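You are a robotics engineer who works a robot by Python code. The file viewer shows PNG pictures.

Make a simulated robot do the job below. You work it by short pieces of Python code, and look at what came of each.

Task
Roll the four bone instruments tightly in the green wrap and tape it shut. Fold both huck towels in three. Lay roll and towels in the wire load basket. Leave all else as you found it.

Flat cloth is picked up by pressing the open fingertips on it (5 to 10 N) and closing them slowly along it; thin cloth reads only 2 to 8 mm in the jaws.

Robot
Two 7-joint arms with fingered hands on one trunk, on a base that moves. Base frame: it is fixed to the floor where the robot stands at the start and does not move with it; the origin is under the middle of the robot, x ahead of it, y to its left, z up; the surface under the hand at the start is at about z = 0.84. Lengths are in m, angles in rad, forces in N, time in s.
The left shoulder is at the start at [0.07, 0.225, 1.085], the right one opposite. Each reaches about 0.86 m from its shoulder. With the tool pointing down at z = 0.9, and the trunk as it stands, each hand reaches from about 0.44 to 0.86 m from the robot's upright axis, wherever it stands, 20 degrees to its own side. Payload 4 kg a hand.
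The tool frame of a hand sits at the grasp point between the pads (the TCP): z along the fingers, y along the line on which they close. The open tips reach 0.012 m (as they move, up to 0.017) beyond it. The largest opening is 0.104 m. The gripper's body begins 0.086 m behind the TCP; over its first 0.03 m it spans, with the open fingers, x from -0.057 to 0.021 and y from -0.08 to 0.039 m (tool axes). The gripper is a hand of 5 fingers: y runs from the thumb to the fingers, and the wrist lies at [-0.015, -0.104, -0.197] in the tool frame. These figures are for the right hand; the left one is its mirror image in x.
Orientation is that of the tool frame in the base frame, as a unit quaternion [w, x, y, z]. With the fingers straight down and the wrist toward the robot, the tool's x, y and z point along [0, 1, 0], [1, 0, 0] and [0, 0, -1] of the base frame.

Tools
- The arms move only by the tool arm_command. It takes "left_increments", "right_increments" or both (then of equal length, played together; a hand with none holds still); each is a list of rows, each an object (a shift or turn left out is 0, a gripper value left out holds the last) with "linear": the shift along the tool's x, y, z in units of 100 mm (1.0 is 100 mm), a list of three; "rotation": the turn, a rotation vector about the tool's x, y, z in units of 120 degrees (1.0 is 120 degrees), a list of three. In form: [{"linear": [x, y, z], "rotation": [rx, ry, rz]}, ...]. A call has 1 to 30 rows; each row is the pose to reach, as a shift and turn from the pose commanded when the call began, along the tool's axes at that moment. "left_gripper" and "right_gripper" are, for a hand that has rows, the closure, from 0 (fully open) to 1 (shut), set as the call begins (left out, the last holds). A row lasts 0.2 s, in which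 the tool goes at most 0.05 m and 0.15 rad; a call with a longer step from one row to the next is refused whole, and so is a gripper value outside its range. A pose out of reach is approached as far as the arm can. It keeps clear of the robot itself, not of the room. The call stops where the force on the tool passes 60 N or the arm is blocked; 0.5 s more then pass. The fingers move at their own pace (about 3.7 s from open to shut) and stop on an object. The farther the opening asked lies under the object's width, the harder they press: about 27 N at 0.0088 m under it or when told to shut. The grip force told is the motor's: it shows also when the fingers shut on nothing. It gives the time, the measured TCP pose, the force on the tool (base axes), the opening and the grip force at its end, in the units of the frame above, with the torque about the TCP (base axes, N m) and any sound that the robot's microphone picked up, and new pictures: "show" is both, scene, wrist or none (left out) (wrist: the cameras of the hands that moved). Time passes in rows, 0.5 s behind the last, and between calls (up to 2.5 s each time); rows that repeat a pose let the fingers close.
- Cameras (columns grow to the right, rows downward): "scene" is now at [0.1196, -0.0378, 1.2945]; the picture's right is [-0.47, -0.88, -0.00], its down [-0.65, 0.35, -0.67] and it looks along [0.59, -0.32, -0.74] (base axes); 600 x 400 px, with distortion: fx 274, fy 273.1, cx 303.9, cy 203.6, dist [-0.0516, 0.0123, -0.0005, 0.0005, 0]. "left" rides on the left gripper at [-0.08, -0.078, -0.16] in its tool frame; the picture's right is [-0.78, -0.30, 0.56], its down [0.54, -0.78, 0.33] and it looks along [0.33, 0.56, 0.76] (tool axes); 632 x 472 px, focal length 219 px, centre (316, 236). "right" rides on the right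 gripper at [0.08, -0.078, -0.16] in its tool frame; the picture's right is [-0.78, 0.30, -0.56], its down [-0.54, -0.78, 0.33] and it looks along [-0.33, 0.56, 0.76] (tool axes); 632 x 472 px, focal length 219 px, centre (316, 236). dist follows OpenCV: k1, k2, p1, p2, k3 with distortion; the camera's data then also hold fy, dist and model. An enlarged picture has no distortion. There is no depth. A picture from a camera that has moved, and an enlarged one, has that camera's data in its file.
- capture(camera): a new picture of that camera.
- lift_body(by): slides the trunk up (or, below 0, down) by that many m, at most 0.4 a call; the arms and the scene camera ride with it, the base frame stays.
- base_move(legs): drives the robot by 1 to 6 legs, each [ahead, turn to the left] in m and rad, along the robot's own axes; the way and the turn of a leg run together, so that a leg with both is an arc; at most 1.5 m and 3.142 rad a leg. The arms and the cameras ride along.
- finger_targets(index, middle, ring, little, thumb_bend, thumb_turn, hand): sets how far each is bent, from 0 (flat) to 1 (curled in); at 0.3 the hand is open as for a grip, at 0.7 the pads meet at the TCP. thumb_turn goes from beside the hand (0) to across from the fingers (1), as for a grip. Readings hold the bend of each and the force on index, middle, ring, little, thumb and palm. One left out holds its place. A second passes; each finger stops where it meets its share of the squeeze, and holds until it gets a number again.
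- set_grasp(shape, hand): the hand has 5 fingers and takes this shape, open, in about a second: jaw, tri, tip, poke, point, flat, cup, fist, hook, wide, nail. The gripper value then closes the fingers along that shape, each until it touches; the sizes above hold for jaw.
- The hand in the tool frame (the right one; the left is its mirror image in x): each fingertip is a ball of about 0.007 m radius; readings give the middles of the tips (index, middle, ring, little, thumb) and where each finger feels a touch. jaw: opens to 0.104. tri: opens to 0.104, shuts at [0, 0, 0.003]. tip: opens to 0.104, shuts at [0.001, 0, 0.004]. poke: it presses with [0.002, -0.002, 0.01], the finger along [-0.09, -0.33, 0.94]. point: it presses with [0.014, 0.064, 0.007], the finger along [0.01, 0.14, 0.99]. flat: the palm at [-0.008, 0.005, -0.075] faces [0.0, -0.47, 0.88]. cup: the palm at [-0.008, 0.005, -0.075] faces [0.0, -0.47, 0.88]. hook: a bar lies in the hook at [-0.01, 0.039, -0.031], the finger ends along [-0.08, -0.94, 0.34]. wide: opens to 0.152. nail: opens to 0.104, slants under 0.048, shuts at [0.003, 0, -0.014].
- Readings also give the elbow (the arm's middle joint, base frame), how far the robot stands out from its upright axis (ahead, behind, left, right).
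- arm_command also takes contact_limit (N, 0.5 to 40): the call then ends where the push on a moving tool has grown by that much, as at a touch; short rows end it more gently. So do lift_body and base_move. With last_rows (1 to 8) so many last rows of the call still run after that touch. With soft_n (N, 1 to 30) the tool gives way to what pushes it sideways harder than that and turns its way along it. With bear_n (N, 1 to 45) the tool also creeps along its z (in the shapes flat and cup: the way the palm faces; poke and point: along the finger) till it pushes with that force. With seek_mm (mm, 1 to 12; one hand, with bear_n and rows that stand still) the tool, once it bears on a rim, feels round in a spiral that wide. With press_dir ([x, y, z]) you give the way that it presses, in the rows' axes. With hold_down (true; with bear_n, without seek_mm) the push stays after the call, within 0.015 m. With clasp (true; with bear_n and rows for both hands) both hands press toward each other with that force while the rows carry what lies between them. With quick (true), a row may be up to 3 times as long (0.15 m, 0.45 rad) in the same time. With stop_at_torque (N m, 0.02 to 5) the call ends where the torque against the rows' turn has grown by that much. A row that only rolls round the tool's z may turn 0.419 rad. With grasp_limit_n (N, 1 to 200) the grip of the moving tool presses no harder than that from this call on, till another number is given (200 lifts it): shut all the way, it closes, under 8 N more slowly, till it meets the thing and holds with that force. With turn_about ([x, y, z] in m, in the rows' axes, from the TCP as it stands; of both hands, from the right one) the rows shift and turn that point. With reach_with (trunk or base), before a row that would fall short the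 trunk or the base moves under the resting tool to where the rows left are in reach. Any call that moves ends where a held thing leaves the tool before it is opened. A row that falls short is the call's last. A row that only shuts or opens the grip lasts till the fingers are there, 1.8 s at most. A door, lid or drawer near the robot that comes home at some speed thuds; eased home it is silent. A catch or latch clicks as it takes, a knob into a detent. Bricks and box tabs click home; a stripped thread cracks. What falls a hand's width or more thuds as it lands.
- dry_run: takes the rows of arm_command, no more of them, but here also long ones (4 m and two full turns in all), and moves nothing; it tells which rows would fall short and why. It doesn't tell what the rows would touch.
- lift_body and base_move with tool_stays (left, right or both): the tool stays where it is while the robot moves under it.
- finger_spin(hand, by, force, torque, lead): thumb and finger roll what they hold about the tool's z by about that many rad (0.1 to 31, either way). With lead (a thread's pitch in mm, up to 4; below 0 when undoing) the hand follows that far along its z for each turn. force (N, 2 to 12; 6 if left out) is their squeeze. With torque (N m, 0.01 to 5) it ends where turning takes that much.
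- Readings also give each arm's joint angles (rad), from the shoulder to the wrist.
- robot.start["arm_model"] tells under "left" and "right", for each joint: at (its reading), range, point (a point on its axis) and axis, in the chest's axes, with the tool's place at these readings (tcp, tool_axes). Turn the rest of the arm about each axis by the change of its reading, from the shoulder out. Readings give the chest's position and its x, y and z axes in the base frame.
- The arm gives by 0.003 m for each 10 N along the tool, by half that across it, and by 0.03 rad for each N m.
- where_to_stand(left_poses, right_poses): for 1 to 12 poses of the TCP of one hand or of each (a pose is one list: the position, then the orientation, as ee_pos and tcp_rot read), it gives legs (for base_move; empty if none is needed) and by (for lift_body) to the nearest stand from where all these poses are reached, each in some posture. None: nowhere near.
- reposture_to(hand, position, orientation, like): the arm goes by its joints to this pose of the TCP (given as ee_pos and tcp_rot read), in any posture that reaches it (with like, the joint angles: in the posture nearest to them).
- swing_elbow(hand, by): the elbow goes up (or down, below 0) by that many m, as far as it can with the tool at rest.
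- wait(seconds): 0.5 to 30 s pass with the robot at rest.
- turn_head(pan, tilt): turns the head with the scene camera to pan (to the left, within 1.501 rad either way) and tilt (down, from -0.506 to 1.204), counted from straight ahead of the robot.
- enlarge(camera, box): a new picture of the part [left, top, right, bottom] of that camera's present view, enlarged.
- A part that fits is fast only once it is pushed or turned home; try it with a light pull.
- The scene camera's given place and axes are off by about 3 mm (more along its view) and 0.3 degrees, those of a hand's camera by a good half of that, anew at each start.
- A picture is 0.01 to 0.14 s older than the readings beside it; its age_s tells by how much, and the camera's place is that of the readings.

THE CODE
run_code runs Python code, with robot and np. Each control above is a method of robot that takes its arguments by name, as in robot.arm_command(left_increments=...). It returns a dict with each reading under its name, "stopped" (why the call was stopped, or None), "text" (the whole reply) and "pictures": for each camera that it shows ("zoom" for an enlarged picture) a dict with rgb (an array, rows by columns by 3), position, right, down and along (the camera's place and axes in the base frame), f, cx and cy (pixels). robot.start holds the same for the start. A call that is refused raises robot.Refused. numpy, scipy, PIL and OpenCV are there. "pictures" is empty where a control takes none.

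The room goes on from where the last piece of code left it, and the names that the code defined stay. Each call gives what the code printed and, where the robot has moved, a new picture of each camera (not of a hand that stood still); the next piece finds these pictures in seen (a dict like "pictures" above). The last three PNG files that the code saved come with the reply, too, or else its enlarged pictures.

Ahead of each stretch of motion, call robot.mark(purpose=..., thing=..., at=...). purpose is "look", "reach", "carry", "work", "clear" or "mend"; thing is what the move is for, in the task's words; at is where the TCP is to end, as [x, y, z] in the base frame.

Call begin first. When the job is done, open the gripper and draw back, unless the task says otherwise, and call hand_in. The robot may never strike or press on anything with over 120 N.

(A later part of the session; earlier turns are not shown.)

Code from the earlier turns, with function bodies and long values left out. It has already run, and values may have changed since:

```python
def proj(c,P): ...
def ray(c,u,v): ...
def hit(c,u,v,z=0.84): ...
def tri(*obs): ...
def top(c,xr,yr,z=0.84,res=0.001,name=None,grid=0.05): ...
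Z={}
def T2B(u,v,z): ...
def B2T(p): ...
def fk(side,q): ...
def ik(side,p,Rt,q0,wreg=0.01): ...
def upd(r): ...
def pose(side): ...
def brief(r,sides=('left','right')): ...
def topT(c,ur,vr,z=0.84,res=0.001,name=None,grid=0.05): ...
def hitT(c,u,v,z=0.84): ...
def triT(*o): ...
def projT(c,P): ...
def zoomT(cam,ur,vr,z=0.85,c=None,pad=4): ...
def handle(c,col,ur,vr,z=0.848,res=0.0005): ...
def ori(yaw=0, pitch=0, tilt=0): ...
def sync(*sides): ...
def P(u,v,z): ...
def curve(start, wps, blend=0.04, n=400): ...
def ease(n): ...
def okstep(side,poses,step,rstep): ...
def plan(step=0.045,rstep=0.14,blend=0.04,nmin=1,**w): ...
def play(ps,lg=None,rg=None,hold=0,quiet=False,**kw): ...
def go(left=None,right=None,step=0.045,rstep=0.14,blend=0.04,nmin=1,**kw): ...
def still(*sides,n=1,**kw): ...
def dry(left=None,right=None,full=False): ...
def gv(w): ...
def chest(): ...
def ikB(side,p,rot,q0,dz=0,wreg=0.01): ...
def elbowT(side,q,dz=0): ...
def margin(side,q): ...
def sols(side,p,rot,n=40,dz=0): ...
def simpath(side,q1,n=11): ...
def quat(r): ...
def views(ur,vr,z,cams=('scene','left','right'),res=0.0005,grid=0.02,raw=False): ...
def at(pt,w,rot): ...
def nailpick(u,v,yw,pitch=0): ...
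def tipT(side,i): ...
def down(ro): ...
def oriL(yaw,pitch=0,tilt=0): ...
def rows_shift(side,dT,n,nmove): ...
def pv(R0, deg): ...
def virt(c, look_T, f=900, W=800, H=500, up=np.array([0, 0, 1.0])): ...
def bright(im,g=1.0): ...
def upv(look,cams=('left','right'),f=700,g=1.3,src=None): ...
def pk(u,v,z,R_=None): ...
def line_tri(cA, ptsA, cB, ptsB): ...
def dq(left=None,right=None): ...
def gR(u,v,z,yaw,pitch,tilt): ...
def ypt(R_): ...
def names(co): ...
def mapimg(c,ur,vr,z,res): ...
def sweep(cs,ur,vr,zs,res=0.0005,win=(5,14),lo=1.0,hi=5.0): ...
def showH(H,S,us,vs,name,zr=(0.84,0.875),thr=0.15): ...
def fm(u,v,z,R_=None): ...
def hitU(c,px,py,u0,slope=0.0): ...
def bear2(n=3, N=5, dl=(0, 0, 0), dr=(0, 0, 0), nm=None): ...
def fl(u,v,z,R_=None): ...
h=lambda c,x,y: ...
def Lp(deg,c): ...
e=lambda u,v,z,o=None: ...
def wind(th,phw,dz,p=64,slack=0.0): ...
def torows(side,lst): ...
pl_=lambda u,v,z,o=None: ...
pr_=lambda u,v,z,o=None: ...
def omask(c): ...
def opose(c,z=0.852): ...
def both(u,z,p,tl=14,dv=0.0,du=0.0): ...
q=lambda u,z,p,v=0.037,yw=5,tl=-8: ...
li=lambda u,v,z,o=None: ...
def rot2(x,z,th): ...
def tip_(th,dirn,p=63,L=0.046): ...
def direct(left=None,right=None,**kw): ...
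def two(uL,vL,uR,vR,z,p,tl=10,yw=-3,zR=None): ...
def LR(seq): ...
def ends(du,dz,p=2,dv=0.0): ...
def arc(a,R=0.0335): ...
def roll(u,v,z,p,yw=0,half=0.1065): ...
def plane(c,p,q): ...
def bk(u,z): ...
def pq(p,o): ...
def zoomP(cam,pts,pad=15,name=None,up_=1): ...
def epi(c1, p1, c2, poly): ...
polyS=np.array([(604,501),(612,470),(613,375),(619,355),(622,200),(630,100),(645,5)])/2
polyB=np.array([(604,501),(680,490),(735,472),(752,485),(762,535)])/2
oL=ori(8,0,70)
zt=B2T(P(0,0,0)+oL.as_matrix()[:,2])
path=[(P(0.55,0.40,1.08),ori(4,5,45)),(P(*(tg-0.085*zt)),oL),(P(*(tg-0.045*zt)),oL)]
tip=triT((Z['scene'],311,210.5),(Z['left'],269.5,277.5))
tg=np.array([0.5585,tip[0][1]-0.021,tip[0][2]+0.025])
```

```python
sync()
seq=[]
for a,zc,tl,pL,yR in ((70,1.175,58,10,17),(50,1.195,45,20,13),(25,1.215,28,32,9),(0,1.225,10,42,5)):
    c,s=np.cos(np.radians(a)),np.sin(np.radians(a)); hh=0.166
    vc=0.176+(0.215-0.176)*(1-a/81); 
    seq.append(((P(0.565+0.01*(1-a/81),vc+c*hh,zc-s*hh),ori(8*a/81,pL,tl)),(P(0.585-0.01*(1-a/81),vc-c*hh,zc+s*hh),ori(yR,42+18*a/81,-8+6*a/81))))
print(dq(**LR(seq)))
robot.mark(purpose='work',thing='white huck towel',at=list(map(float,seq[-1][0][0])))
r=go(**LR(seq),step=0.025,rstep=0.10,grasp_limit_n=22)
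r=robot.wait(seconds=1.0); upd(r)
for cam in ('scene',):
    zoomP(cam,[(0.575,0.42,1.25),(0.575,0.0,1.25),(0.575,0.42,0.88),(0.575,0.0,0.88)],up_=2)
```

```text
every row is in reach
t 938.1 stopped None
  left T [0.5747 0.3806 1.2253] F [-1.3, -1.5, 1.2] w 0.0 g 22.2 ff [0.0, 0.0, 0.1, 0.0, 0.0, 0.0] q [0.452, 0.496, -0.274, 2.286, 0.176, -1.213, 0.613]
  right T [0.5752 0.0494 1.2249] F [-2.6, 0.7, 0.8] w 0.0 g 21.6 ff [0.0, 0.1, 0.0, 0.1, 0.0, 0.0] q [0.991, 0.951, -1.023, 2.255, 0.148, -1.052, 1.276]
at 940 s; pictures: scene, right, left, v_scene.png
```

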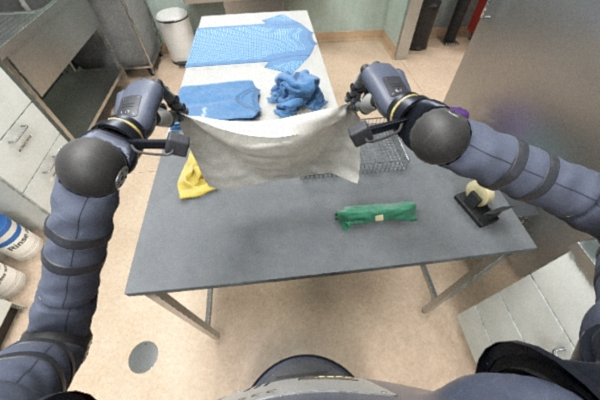

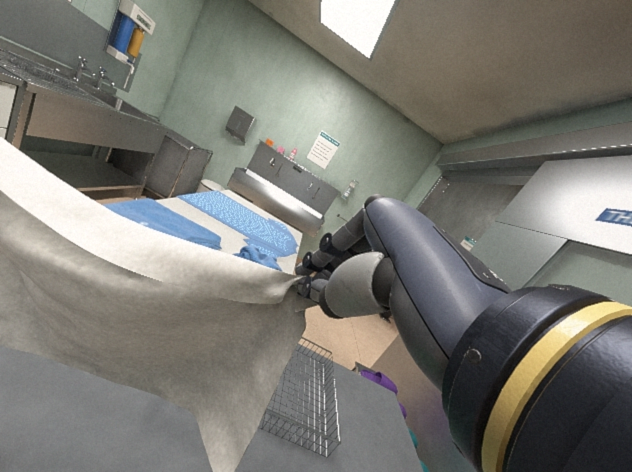

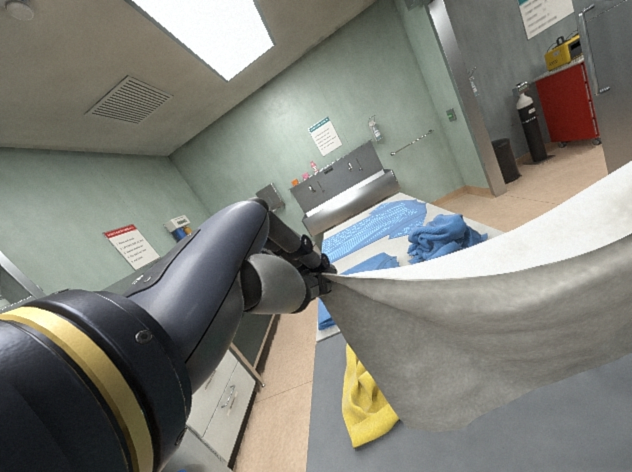

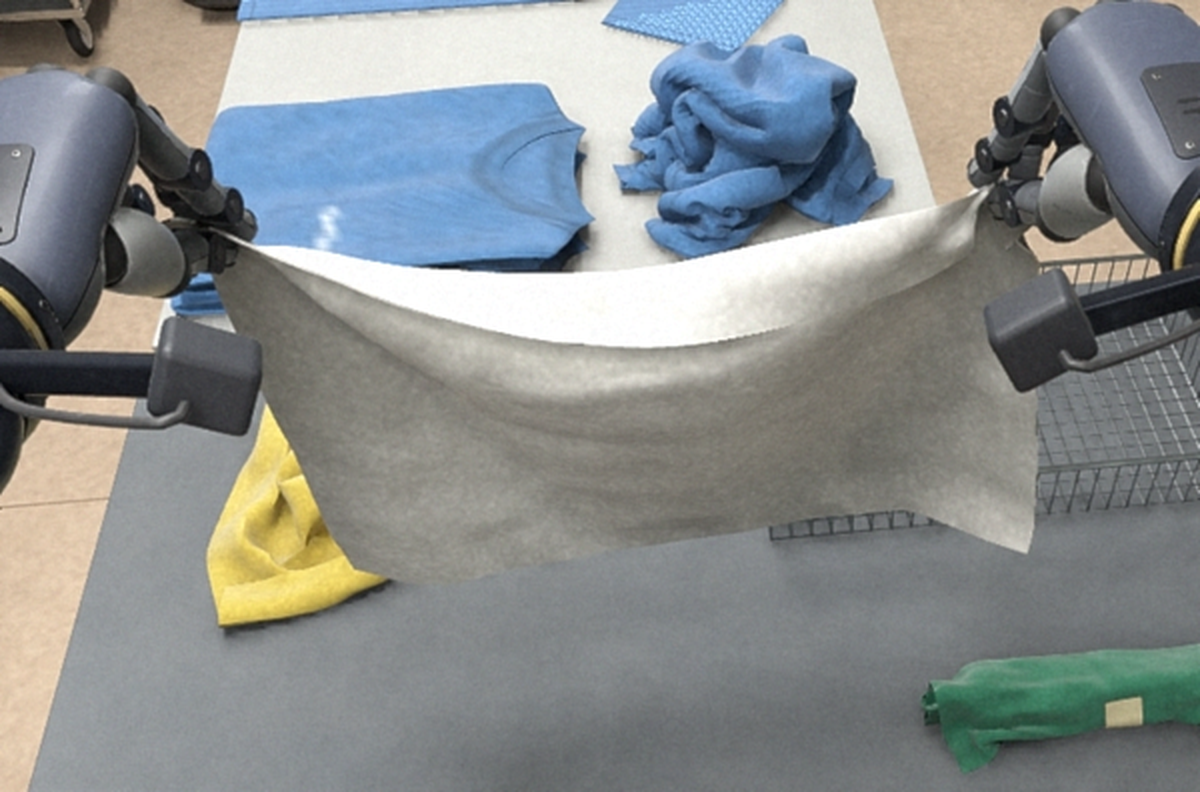

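```python
print(pose('left'),pose('right'))
for c in ['scene','left','right']:
    r=robot.capture(camera=c)
    p=r['pictures'][c]
    from PIL import Image
    Image.fromarray(p['rgb']).resize((p['rgb'].shape[1]*2,p['rgb'].shape[0]*2),Image.LANCZOS).save(f'/tmp/{c}_now.png')
print(r['text'][:1500])
```

```text
(array([0.6544, 0.2163, 1.2249]), Rotation.from_matrix(array([[ 0.3658,  0.7236,  0.5853],
                            [ 0.9214, -0.1932, -0.3371],
                            [-0.1309,  0.6626, -0.7374]]))) (array([ 0.568 , -0.1033,  1.2251]), Rotation.from_matrix(array([[ 0.0794,  0.7294,  0.6795],
                            [ 0.9911, -0.1308,  0.0246],
                            [ 0.1068,  0.6715, -0.7333]])))
taken
at 940 s; pictures: scene_now.png, left_now.png, right_now.png
```

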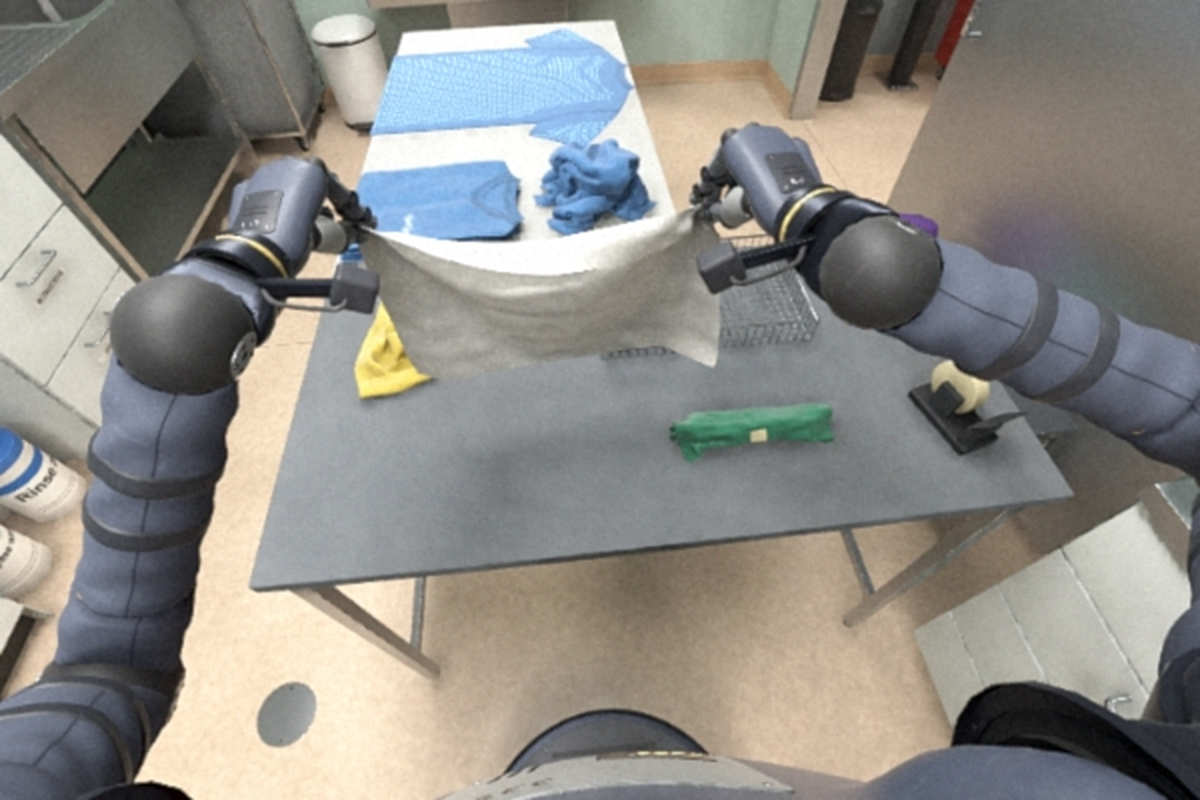

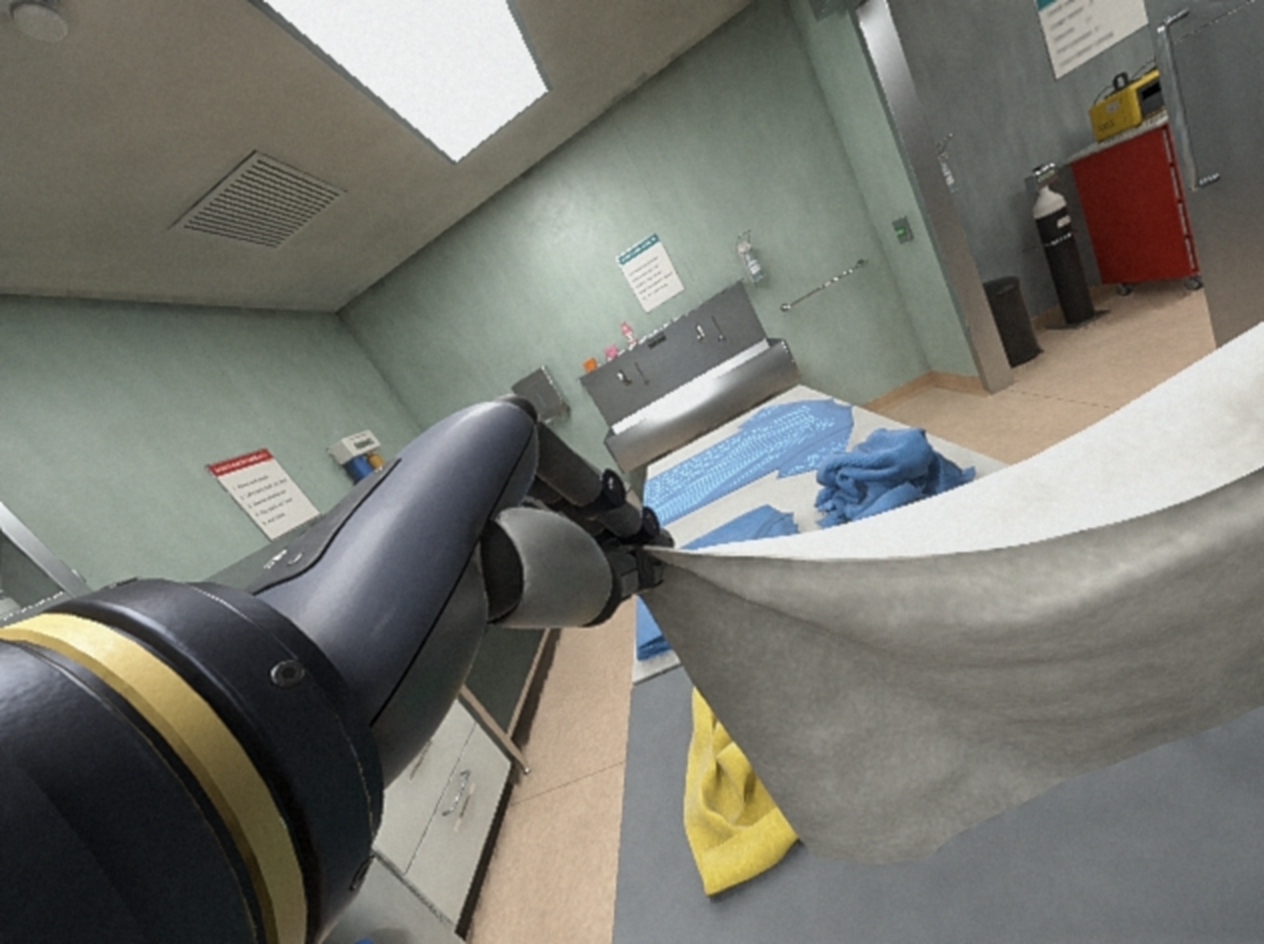

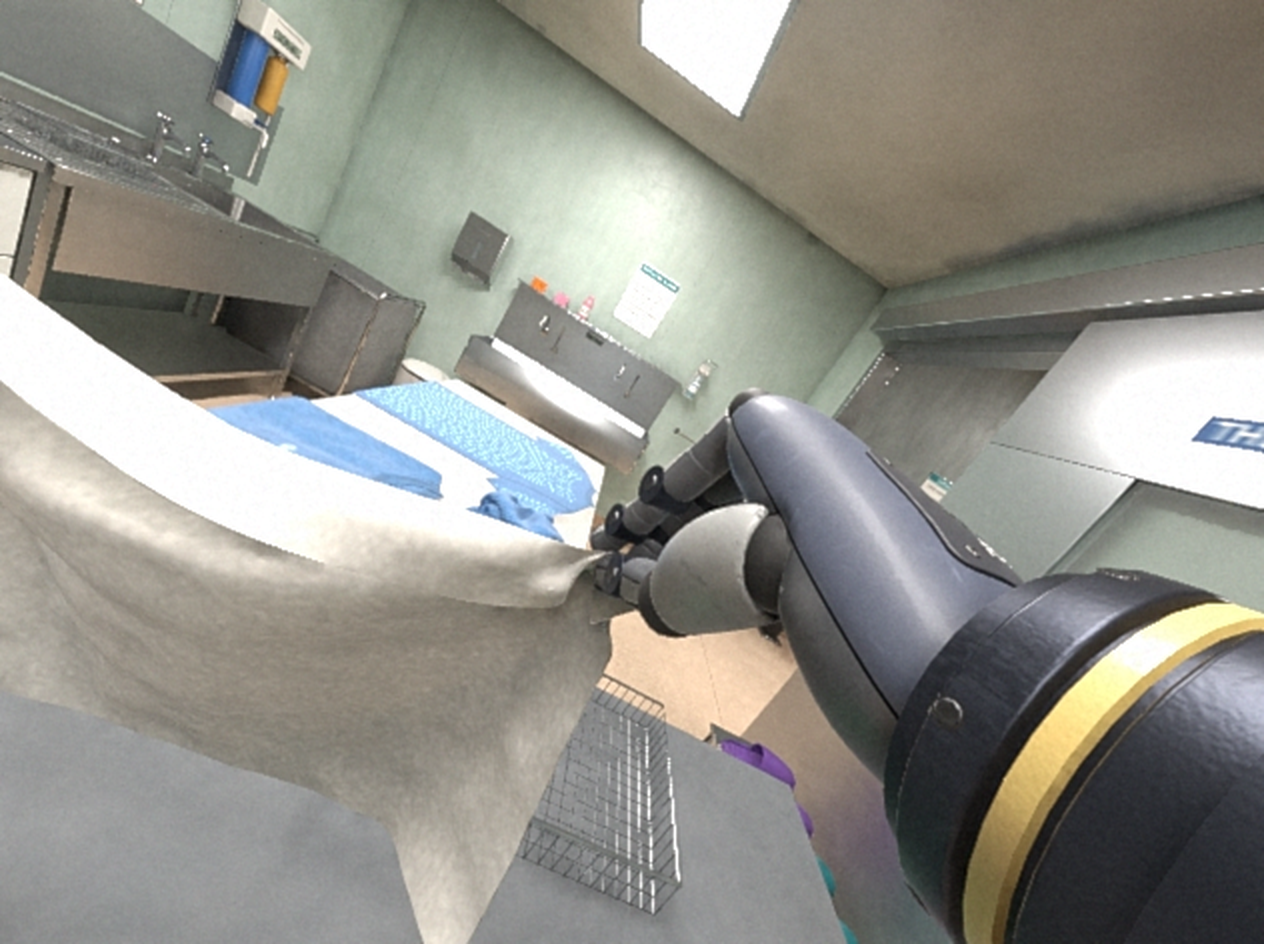

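```python
S={c:robot.capture(camera=c)['pictures'][c] for c in ['scene','left','right']}
print(triT((S['scene'],433/2,376/2),(S['left'],840/2,859/2)))
print(triT((S['scene'],672/2,350/2),(S['right'],388/2,826/2)))
z=robot.enlarge(camera='scene',box=[165,90,385,210])['pictures']['zoom']; Z['scene']=z
Image.fromarray(z['rgb']).resize((z['rgb'].shape[1]*2,z['rgb'].shape[0]*2),Image.LANCZOS).save('v_scene.png')
print(z['rgb'].shape)
z=robot.enlarge(camera='left',box=[300,250,632,472])['pictures']['zoom']; Z['left']=z
Image.fromarray(z['rgb']).resize((z['rgb'].shape[1]*2,z['rgb'].shape[0]*2),Image.LANCZOS).save('v_left.png')
z=robot.enlarge(camera='right',box=[0,250,332,472])['pictures']['zoom']; Z['right']=z
Image.fromarray(z['rgb']).resize((z['rgb'].shape[1]*2,z['rgb'].shape[0]*2),Image.LANCZOS).save('v_right.png')
for c in Z: print(c,B2T(Z[c]['position']),Z[c]['rgb'].shape)
```

```text
(array([0.6141, 0.3852, 0.9458]), array([0.0043, 0.0043]))
(array([0.5815, 0.0665, 1.0067]), array([0.0089, 0.0089]))
(396, 600, 3)
tape_s [ 0.1253 -0.0051  1.2945] (396, 600, 3)
tape_r [ 0.3738 -0.3589  1.2618] (472, 632, 3)
ins_r [ 0.3738 -0.3589  1.2618] (472, 632, 3)
y_s [ 0.1253 -0.0051  1.2945] (396, 600, 3)
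w_s [ 0.1253 -0.0051  1.2945] (396, 600, 3)
w_r [ 0.3738 -0.3589  1.2618] (472, 632, 3)
ins_s [ 0.1253 -0.0051  1.2945] (396, 600, 3)
ins_r2 [ 0.3738 -0.3589  1.2618] (472, 632, 3)
ins_r3 [ 0.3738 -0.3589  1.2618] (472, 632, 3)
i_scene [ 0.1226 -0.008   1.436 ] (396, 600, 3)
i_left [ 0.5319 -0.12    1.4671] (472, 632, 3)
i_right [ 0.2662 -0.4453  1.412 ] (472, 632, 3)
j_scene [ 0.1226 -0.0078  1.4361] (396, 600, 3)
j_left [ 0.5319 -0.1198  1.4672] (472, 632, 3)
j_right [ 0.3363 -0.1071  1.0385] (472, 632, 3)
scene [0.1183 0.1957 1.5317] (396, 600, 3)
left [0.4031 0.3286 1.3015] (472, 632, 3)
right [0.3997 0.0906 1.2997] (472, 632, 3)
right2 [ 0.4591 -0.0463  1.0821] (472, 632, 3)
at 940 s; pictures: v_scene.png, v_left.png, v_right.png
```

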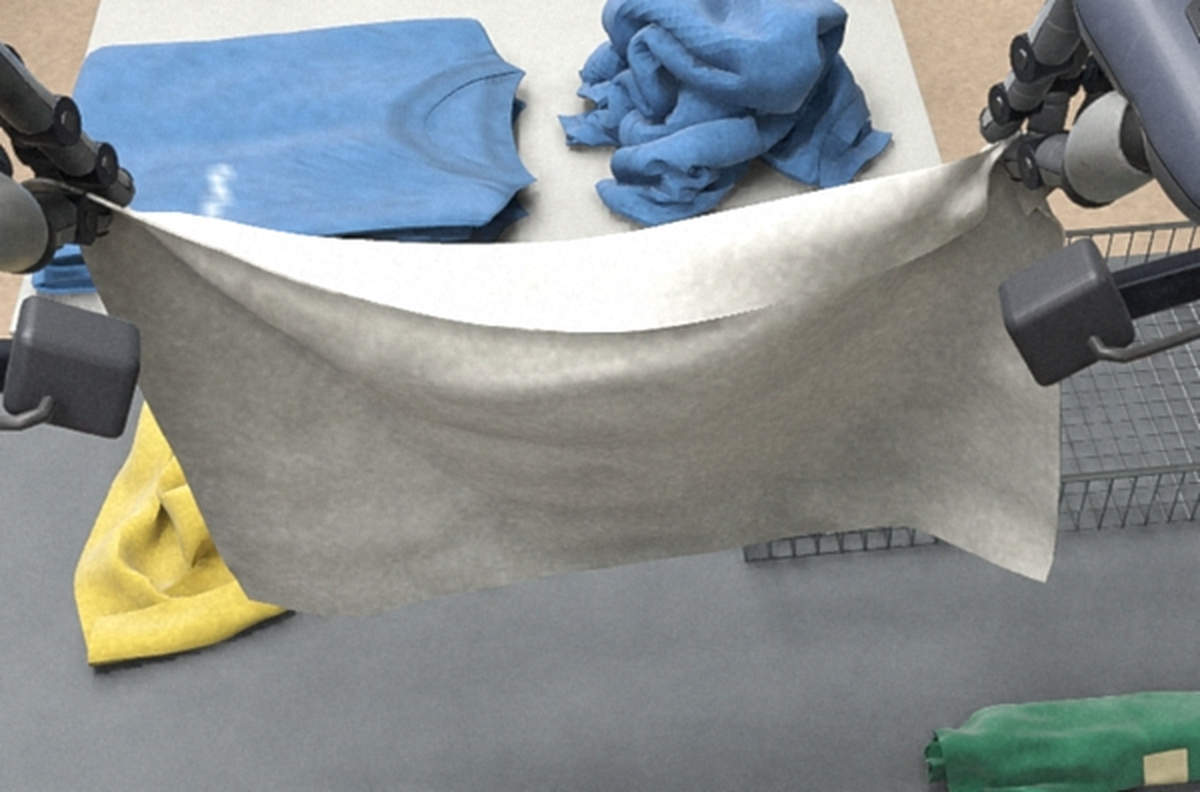

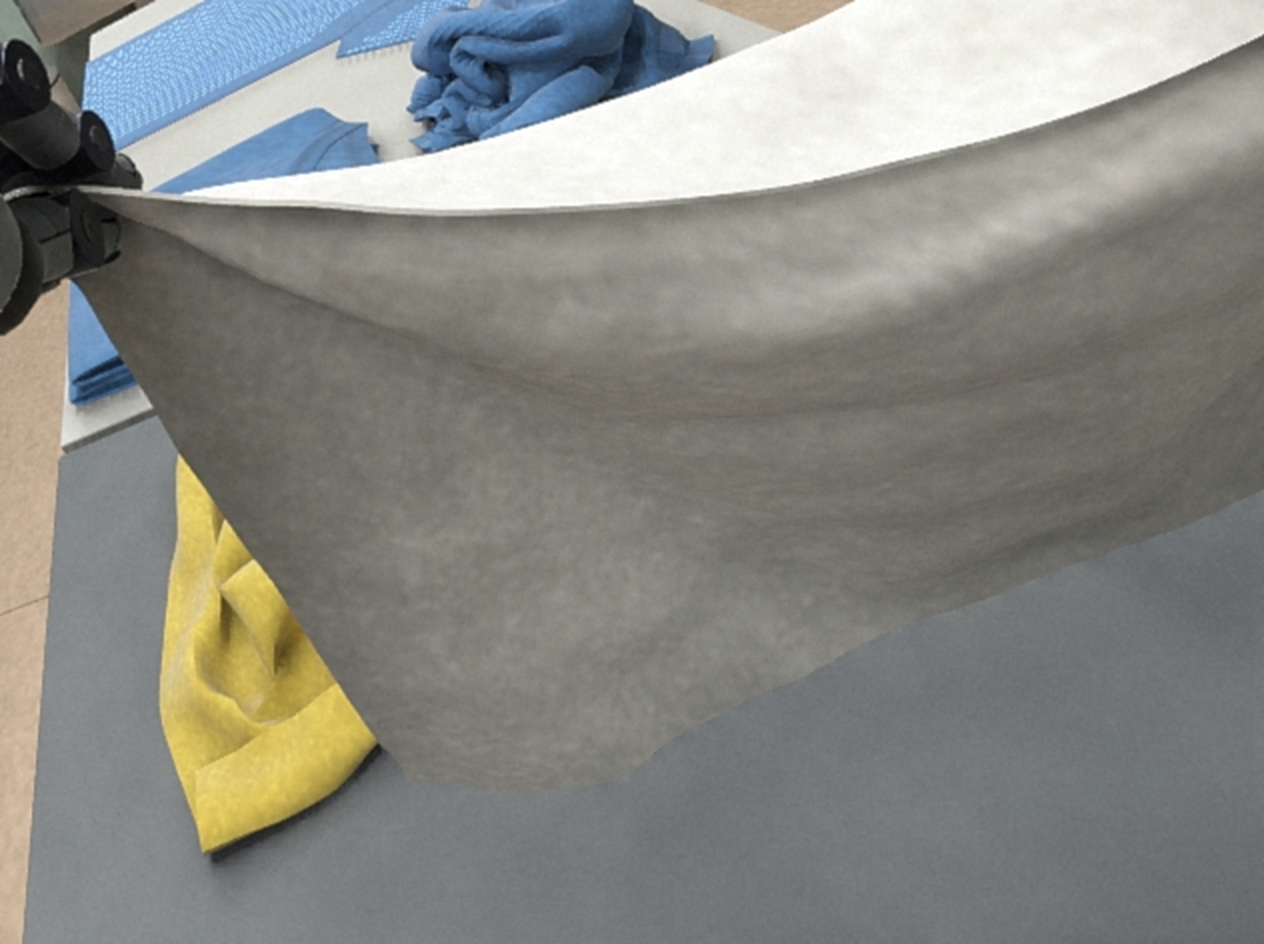

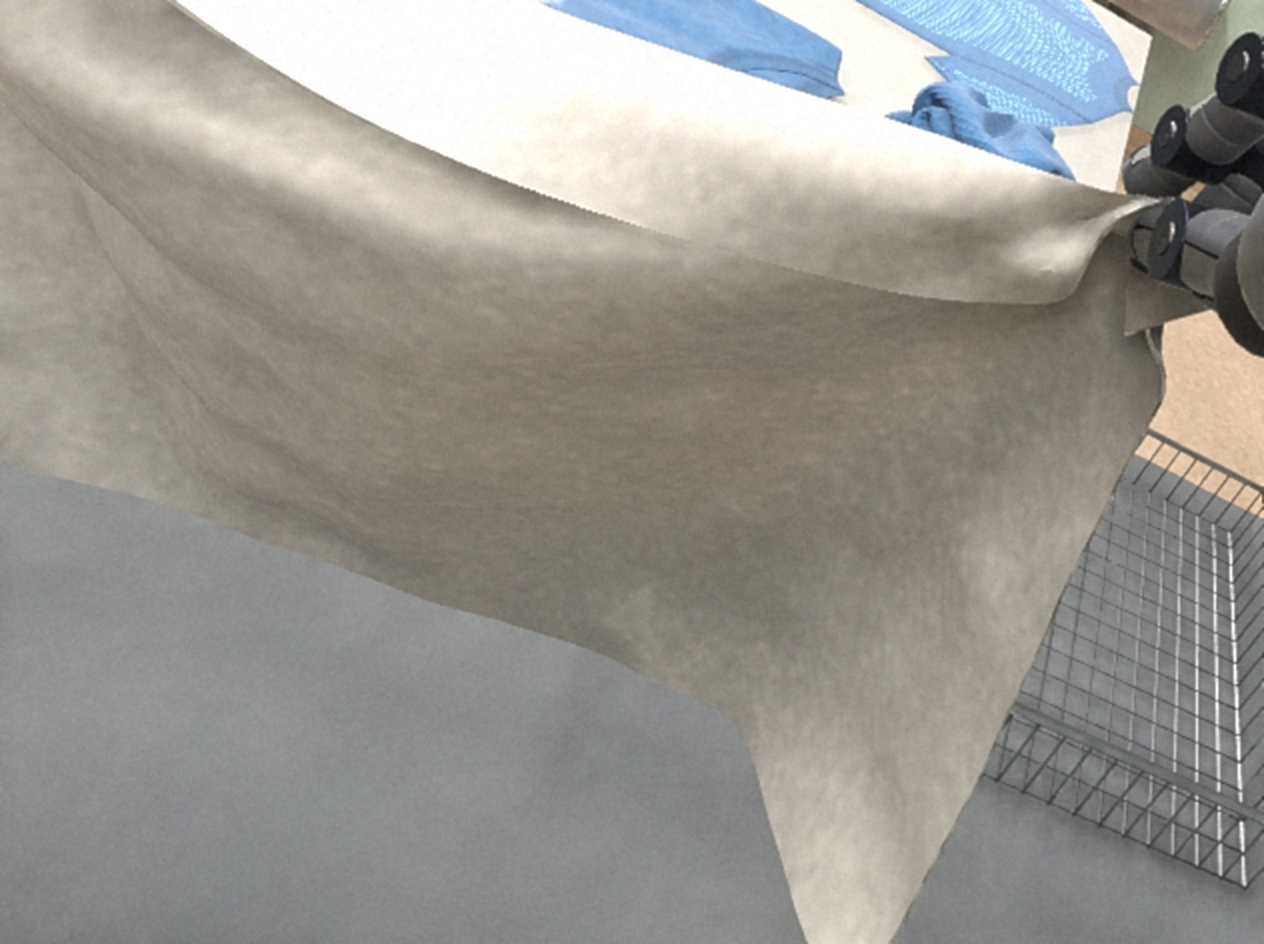

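```python
print(triT((Z['scene'],247/2,597/2),(Z['left'],410/2,778/2)))
print(triT((Z['scene'],345/2,617/2),(Z['left'],560/2,790/2)))
print(hitT(Z['scene'],1046/2,581/2,0.98),hitT(Z['scene'],1046/2,581/2,0.95))
for yw,pt in [(-90,40),(-110,30),(-135,20),(-135,40)]:
    print(yw,pt,dq(left=[(P(0.56,0.30,1.30),ori(-30,40,0)),(P(0.55,0.26,1.34),ori(yw,pt,0))],right=[(P(0.55,0.10,1.15),ori(5,42,-8)),(P(0.55,0.03,1.08),ori(0,20,-70))]))
```

```text
(array([0.6057, 0.3981, 0.9664]), array([0.0021, 0.0021]))
(array([0.6028, 0.3548, 0.9466]), array([0.0029, 0.0029]))
[0.5611 0.0045 0.98  ] [ 0.5851 -0.0059  0.95  ]
-90 40 every row is in reach
-110 30 every row is in reach
-135 20 every row is in reach
-135 40 left hand would fall short: row 18 (row 18: joint 5, 6 at its end (1 is at the shoulder); short by 0.003 m and 0.105 rad; no clear posture reaches the last pose from here; it does with the base 0.1 m ahead and 0.0 to the left; it does with the tool turned by [
at 940 s; pictures: scene
```

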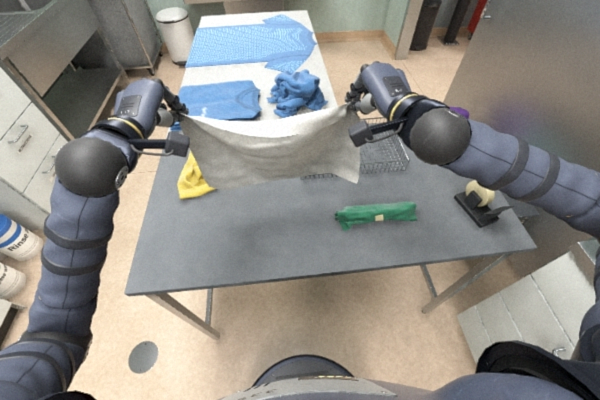

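```python
robot.mark(purpose='work',thing='white huck towel',at=P(0.55,0.26,1.34).tolist())
go(left=[(P(0.56,0.31,1.31),ori(-35,42,0))],right=[(P(0.56,0.11,1.13),ori(5,35,-25))],step=0.035)
robot.mark(purpose='clear',thing='white huck towel',at=P(0.52,0.04,1.10).tolist())
still('right',n=3,rg=gv(0.04))
go(left=[(P(0.56,0.28,1.34),ori(-110,35,0))],right=[(P(0.54,0.06,1.13),ori(5,30,-35)),(P(0.52,0.04,1.10),ori(0,20,-65))],step=0.03,rstep=0.12)
```

```text
t 941.3 stopped None
  left T [0.5602 0.31   1.3097] F [-3.0, -0.5, 0.9] w 0.0 g 22.3 ff [0.1, 0.1, 0.0, 0.0, 0.0, 0.0] q [0.794, 0.599, -0.337, 2.175, 0.824, -1.143, 0.291]
  right T [0.5593 0.1105 1.1297] F [-1.5, -1.2, 0.9] w 0.0 g 22.4 ff [0.0, 0.1, 0.0, 0.1, 0.0, 0.0] q [0.778, 0.881, -1.052, 2.14, 0.068, -0.744, 1.435]
t 942.6 stopped None
  right T [0.5608 0.1099 1.13  ] F [-1.5, 0.0, 1.4] w 0.0396 g 0.0 ff [0.0, 0.0, 0.0, 0.0, 0.0, 0.1] q [0.787, 0.88, -1.058, 2.136, 0.077, -0.747, 1.426]
t 946.4 stopped None
  left T [0.5602 0.2792 1.3407] F [-0.5, -2.0, -1.1] w 0.0 g 22.0 ff [0.0, 0.0, 0.1, 0.0, 0.0, 0.0] q [1.342, 0.284, -0.436, 0.967, 1.993, -1.845, -0.998]
  right T [0.5189 0.0402 1.1009] F [-1.0, 1.6, 0.8] w 0.04 g 0.0 ff [0.0, 0.0, 0.0, 0.0, 0.0, 0.1] q [0.684, 1.175, -1.141, 1.892, 0.496, 0.197, 1.646]
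at 947 s; pictures: scene, right, left
```

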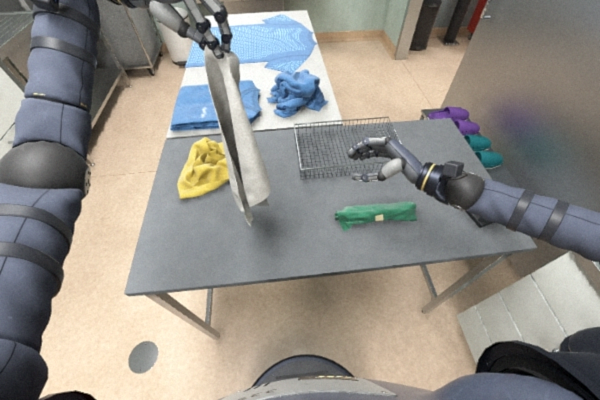

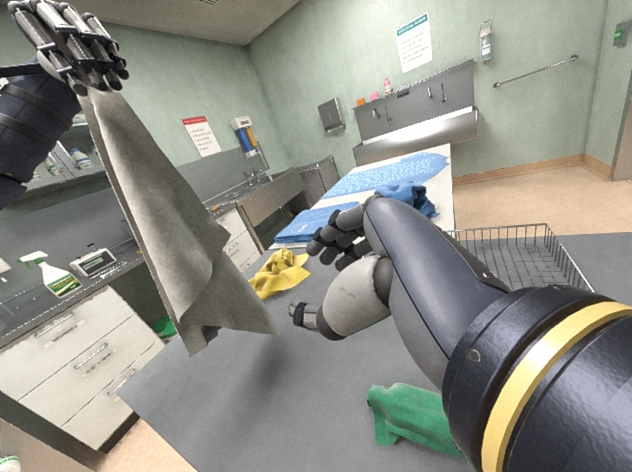

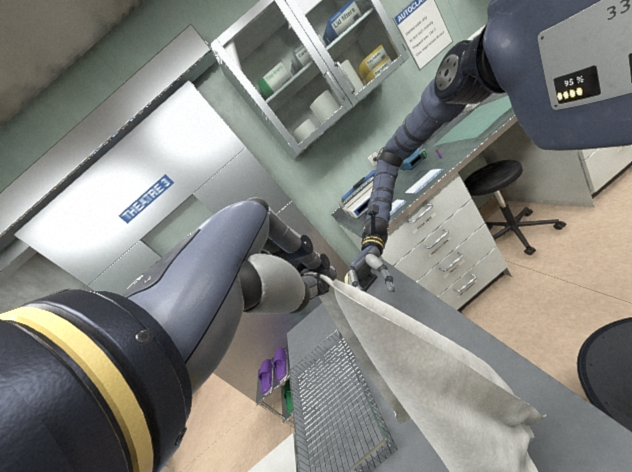

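```python
def zb(cam,box,name=None,up_=2):
    z=robot.enlarge(camera=cam,box=box)['pictures']['zoom']; Z[cam]=z
    im=Image.fromarray(z['rgb']); im=im.resize((im.width*up_,im.height*up_),Image.LANCZOS); im.save(name or f'v_{cam}.png'); return z
zb('scene',[130,40,360,240]); zb('right',[110,170,350,370]); zb('left',[300,260,600,472]);
```

```text
at 950 s; pictures: v_scene.png, v_right.png, v_left.png
```

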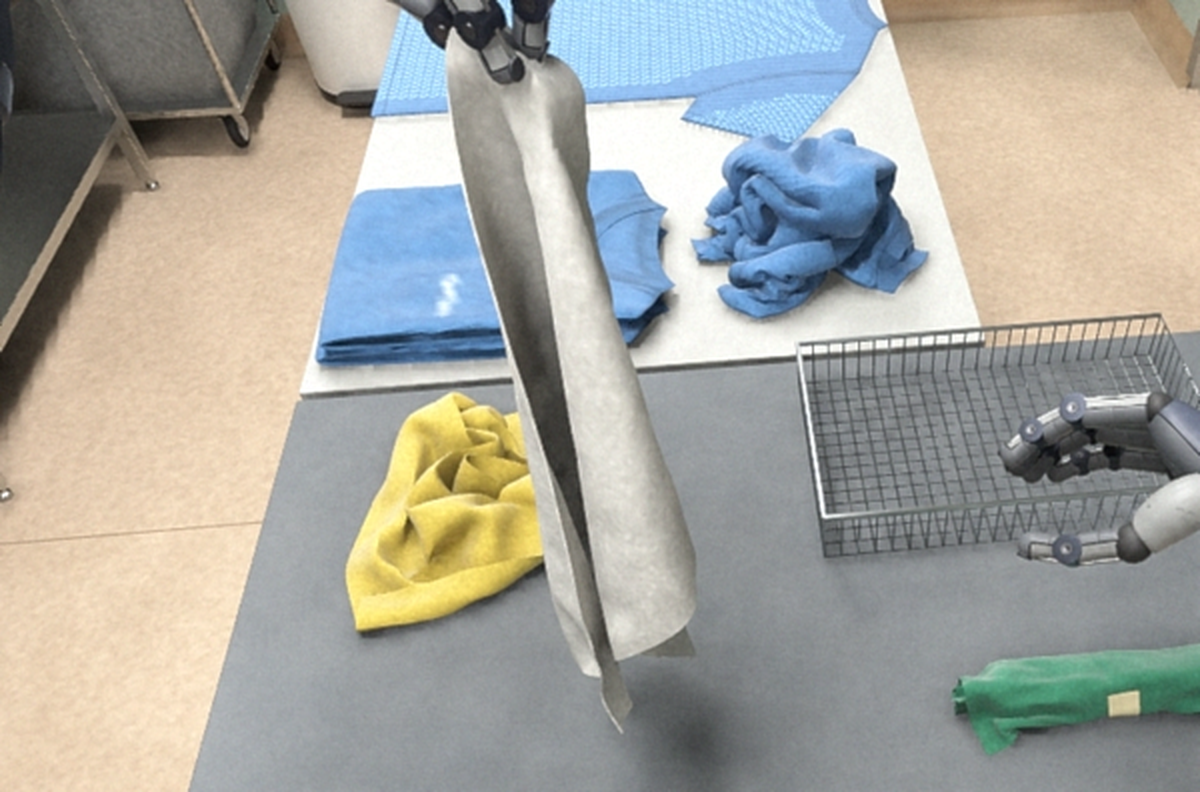

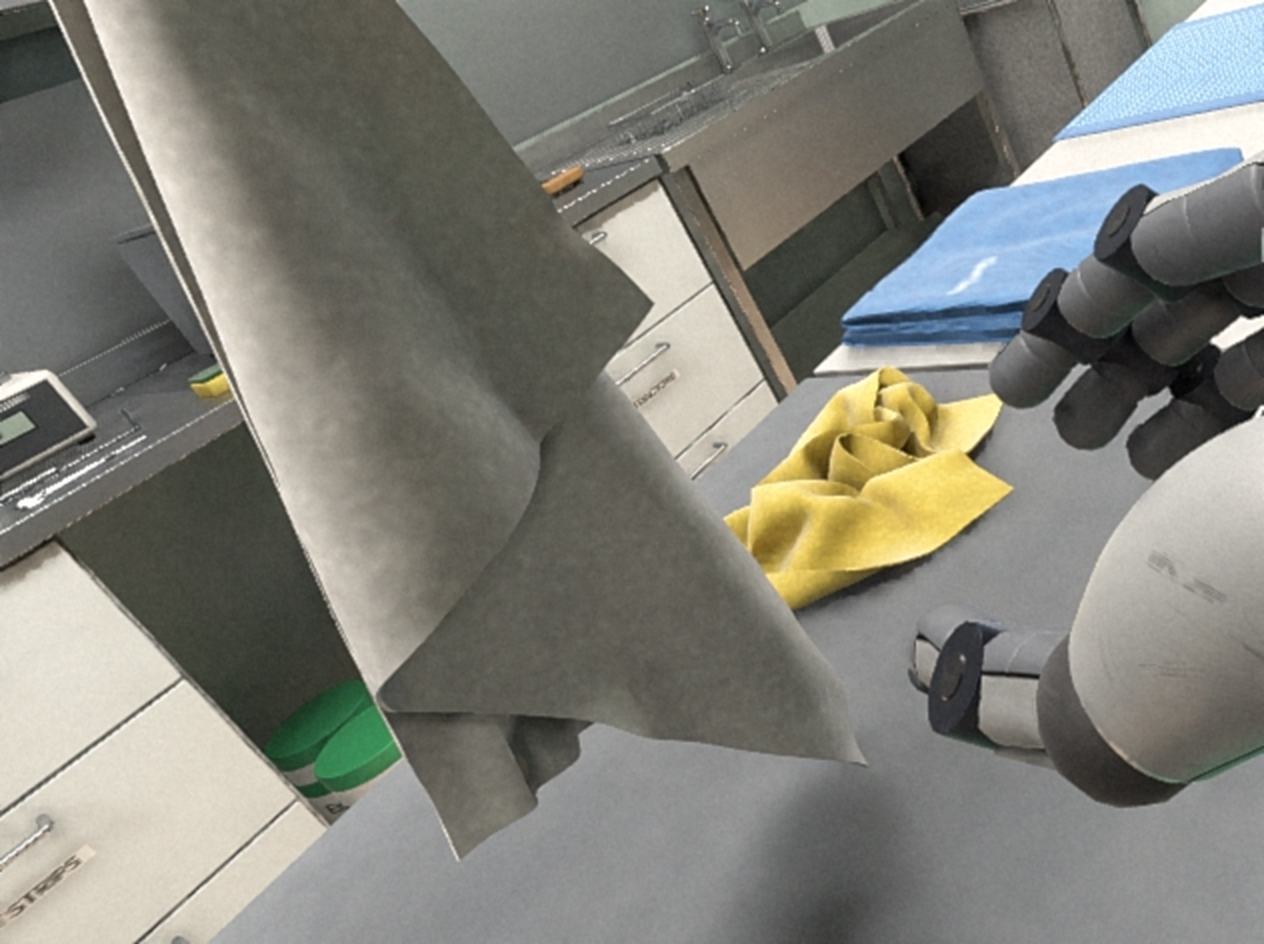

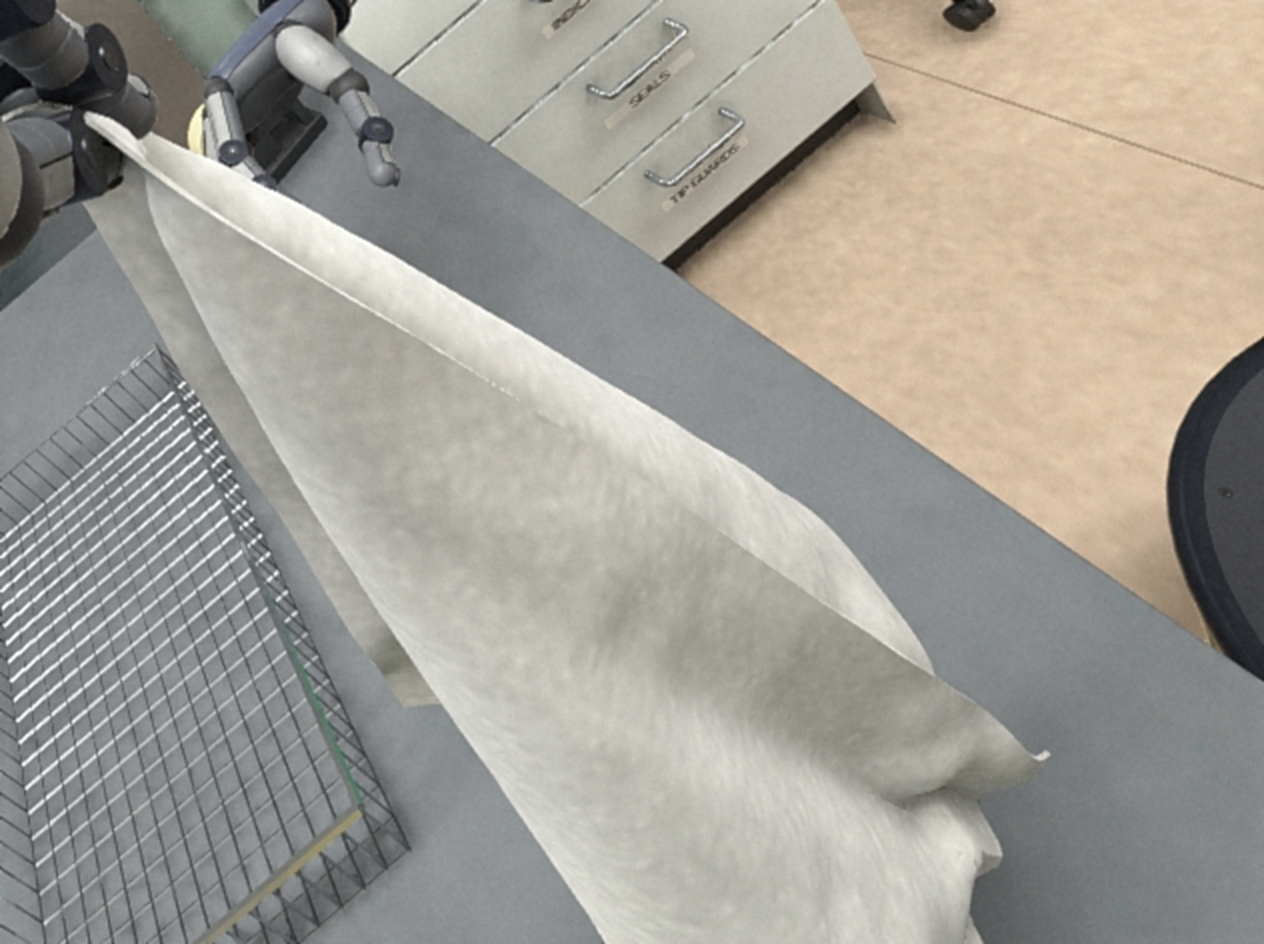

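```python
def T2(*o): return triT(*[(Z[c],x/2,y/2) for c,x,y in o])
BL=T2(('right',654,302),('left',402,707)); print('BL',BL)
BR=T2(('right',866,765),('scene',695,655)); print('BR',BR)
TR=T2(('right',460,860),('left',1048,755),('scene',621,732)); print('TR',TR)
TL=B2T(pose('left')[0])
for n,p in (('BL',BL),('BR',BR),('TR',TR)): print(n,np.linalg.norm(p[0]-TL))
h=lambda L:[(x/2,y/2) for x,y in L]
# short edge
for p in [(610,258),(560,215),(500,135),(440,50)]:
    print('short',p,epi(Z['right'],(p[0]/2,p[1]/2),Z['left'],h([(402,707),(385,680),(350,630),(290,530),(200,380),(88,205)])))
# long edge from the corner
for p in [(630,337),(603,372)]:
    print('long',p,epi(Z['right'],(p[0]/2,p[1]/2),Z['left'],h([(402,707),(440,705),(520,700)])))
for p in [(530,505),(450,610),(385,685)]:
    print('long2',p,epi(Z['right'],(p[0]/2,p[1]/2),Z['scene'],h([(690,520),(697,600),(685,628),(650,648),(615,662)])))
```

```text
BL (array([0.6176, 0.2543, 1.1065]), array([0.0011, 0.0011]))
BR (array([0.5902, 0.2492, 0.886 ]), array([0.0043, 0.0043]))
TR (array([0.4738, 0.2945, 0.9728]), array([0.0048, 0.0034, 0.0065]))
BL 0.24241485964667234
BR 0.4566707156654842
TR 0.37823381941365597
short (610, 258) (array([0.6126, 0.2551, 1.1289]), np.float64(0.0), array([186.8125, 331.875 ]))
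short (560, 215) (array([0.6085, 0.262 , 1.149 ]), np.float64(0.0), array([179.8125, 321.875 ]))
short (500, 135) (array([0.6024, 0.2588, 1.1813]), np.float64(0.0), array([154.75, 281.25]))
short (440, 50) (array([0.5965, 0.2541, 1.2115]), np.float64(0.0001), array([129.25, 238.75]))
long (630, 337) (array([0.6056, 0.2584, 1.1002]), np.float64(0.0001), array([223.    , 352.3125]))
long (603, 372) (array([0.5923, 0.2632, 1.0942]), np.float64(0.0), array([249.    , 350.6875]))
long2 (530, 505) (array([0.5314, 0.2314, 1.0857]), np.float64(0.0002), array([345.2625, 263.    ]))
long2 (450, 610) (array([0.497 , 0.2308, 1.0769]), np.float64(0.0001), array([347.7125, 291.    ]))
long2 (385, 685) (array([0.4754, 0.2365, 1.0701]), np.float64(0.0), array([344. , 310.5]))
at 950 s; pictures: none, as the robot has not moved
```

```python
for (u,v) in [(0.48,0.24),(0.48,0.18),(0.52,0.2)]:
  for yw,pt in [(-125,35),(-140,30)]:
    print('L',u,v,yw,pt,dq(left=[(P(u,v,1.34),ori(yw,pt,0))])[:110])
for (u,v) in [(0.52,0.2),(0.52,0.14)]:
  for yw,pt,tl in [(60,0,-65),(75,0,-65),(60,0,-50),(45,0,-65)]:
    print('R',u,v,yw,pt,tl,dq(right=[(P(u+0.03,v-0.06,1.13),ori(yw,pt,tl)),(P(u,v,1.115),ori(yw,pt,tl))])[:110])
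```

```text
L 0.48 0.24 -125 35 every row is in reach
L 0.48 0.24 -140 30 every row is in reach
L 0.48 0.18 -125 35 every row is in reach
L 0.48 0.18 -140 30 every row is in reach
L 0.52 0.2 -125 35 every row is in reach
L 0.52 0.2 -140 30 every row is in reach
R 0.52 0.2 60 0 -65 every row is in reach
R 0.52 0.2 75 0 -65 right hand would fall short: row 11 (row 11: the arm is stretched; short by 0.007 m and 0.035 rad; another pos
R 0.52 0.2 60 0 -50 every row is in reach
R 0.52 0.2 45 0 -65 every row is in reach
R 0.52 0.14 60 0 -65 every row is in reach
R 0.52 0.14 75 0 -65 right hand would fall short: row 11 (row 11: joint 6 at its end (1 is at the shoulder); short by 0.012 m and 0
R 0.52 0.14 60 0 -50 every row is in reach
R 0.52 0.14 45 0 -65 every row is in reach
at 950 s; pictures: scene
```

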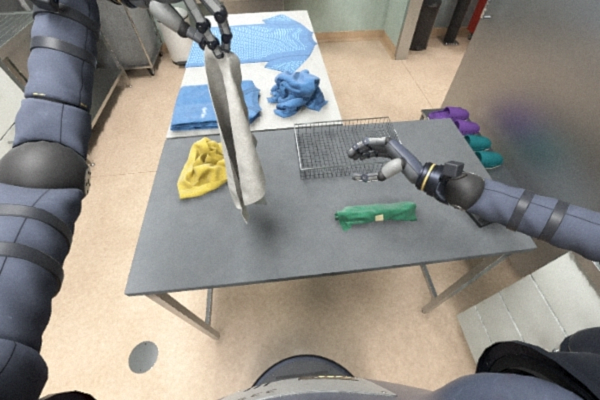

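```python
robot.mark(purpose='reach',thing='white huck towel',at=P(0.56,0.115,1.15).tolist())
go(left=[(P(0.48,0.22,1.34),ori(-140,34,0))],right=[(P(0.56,0.06,1.13),ori(25,10,-65)),(P(0.565,0.112,1.15),ori(45,0,-65))],step=0.012,rstep=0.08,hold=3)
zoomP('scene',[(0.45,0.28,1.2),(0.6,0.08,1.05),(0.45,0.08,1.05),(0.6,0.28,1.2)],up_=2)
zoomP('right',[(0.50,0.2,1.2),(0.55,0.14,1.05),(0.46,0.2,1.05),(0.55,0.14,1.2)],pad=25,up_=2)
zoomP('left',[(0.50,0.2,1.2),(0.55,0.14,1.05),(0.46,0.2,1.05),(0.55,0.14,1.2)],pad=35,up_=2);
```

```text
t 953.0 stopped None
  left T [0.48   0.2201 1.3396] F [-2.7, 0.0, -0.3] w 0.0 g 22.3 ff [0.0, 0.0, 0.0, 0.1, 0.0, 0.0] q [1.477, 0.192, -0.852, 0.923, 2.423, -1.979, -1.183]
  right T [0.565  0.1125 1.1498] F [0.1, 1.2, -3.0] w 0.04 g 0.1 ff [0.0, 0.0, 0.0, 0.1, 0.0, 0.1] q [1.555, 0.588, -1.944, 1.042, -0.052, 1.175, 2.634]
at 955 s; pictures: scene, right, left, v_scene.png, v_right.png, v_left.png
```

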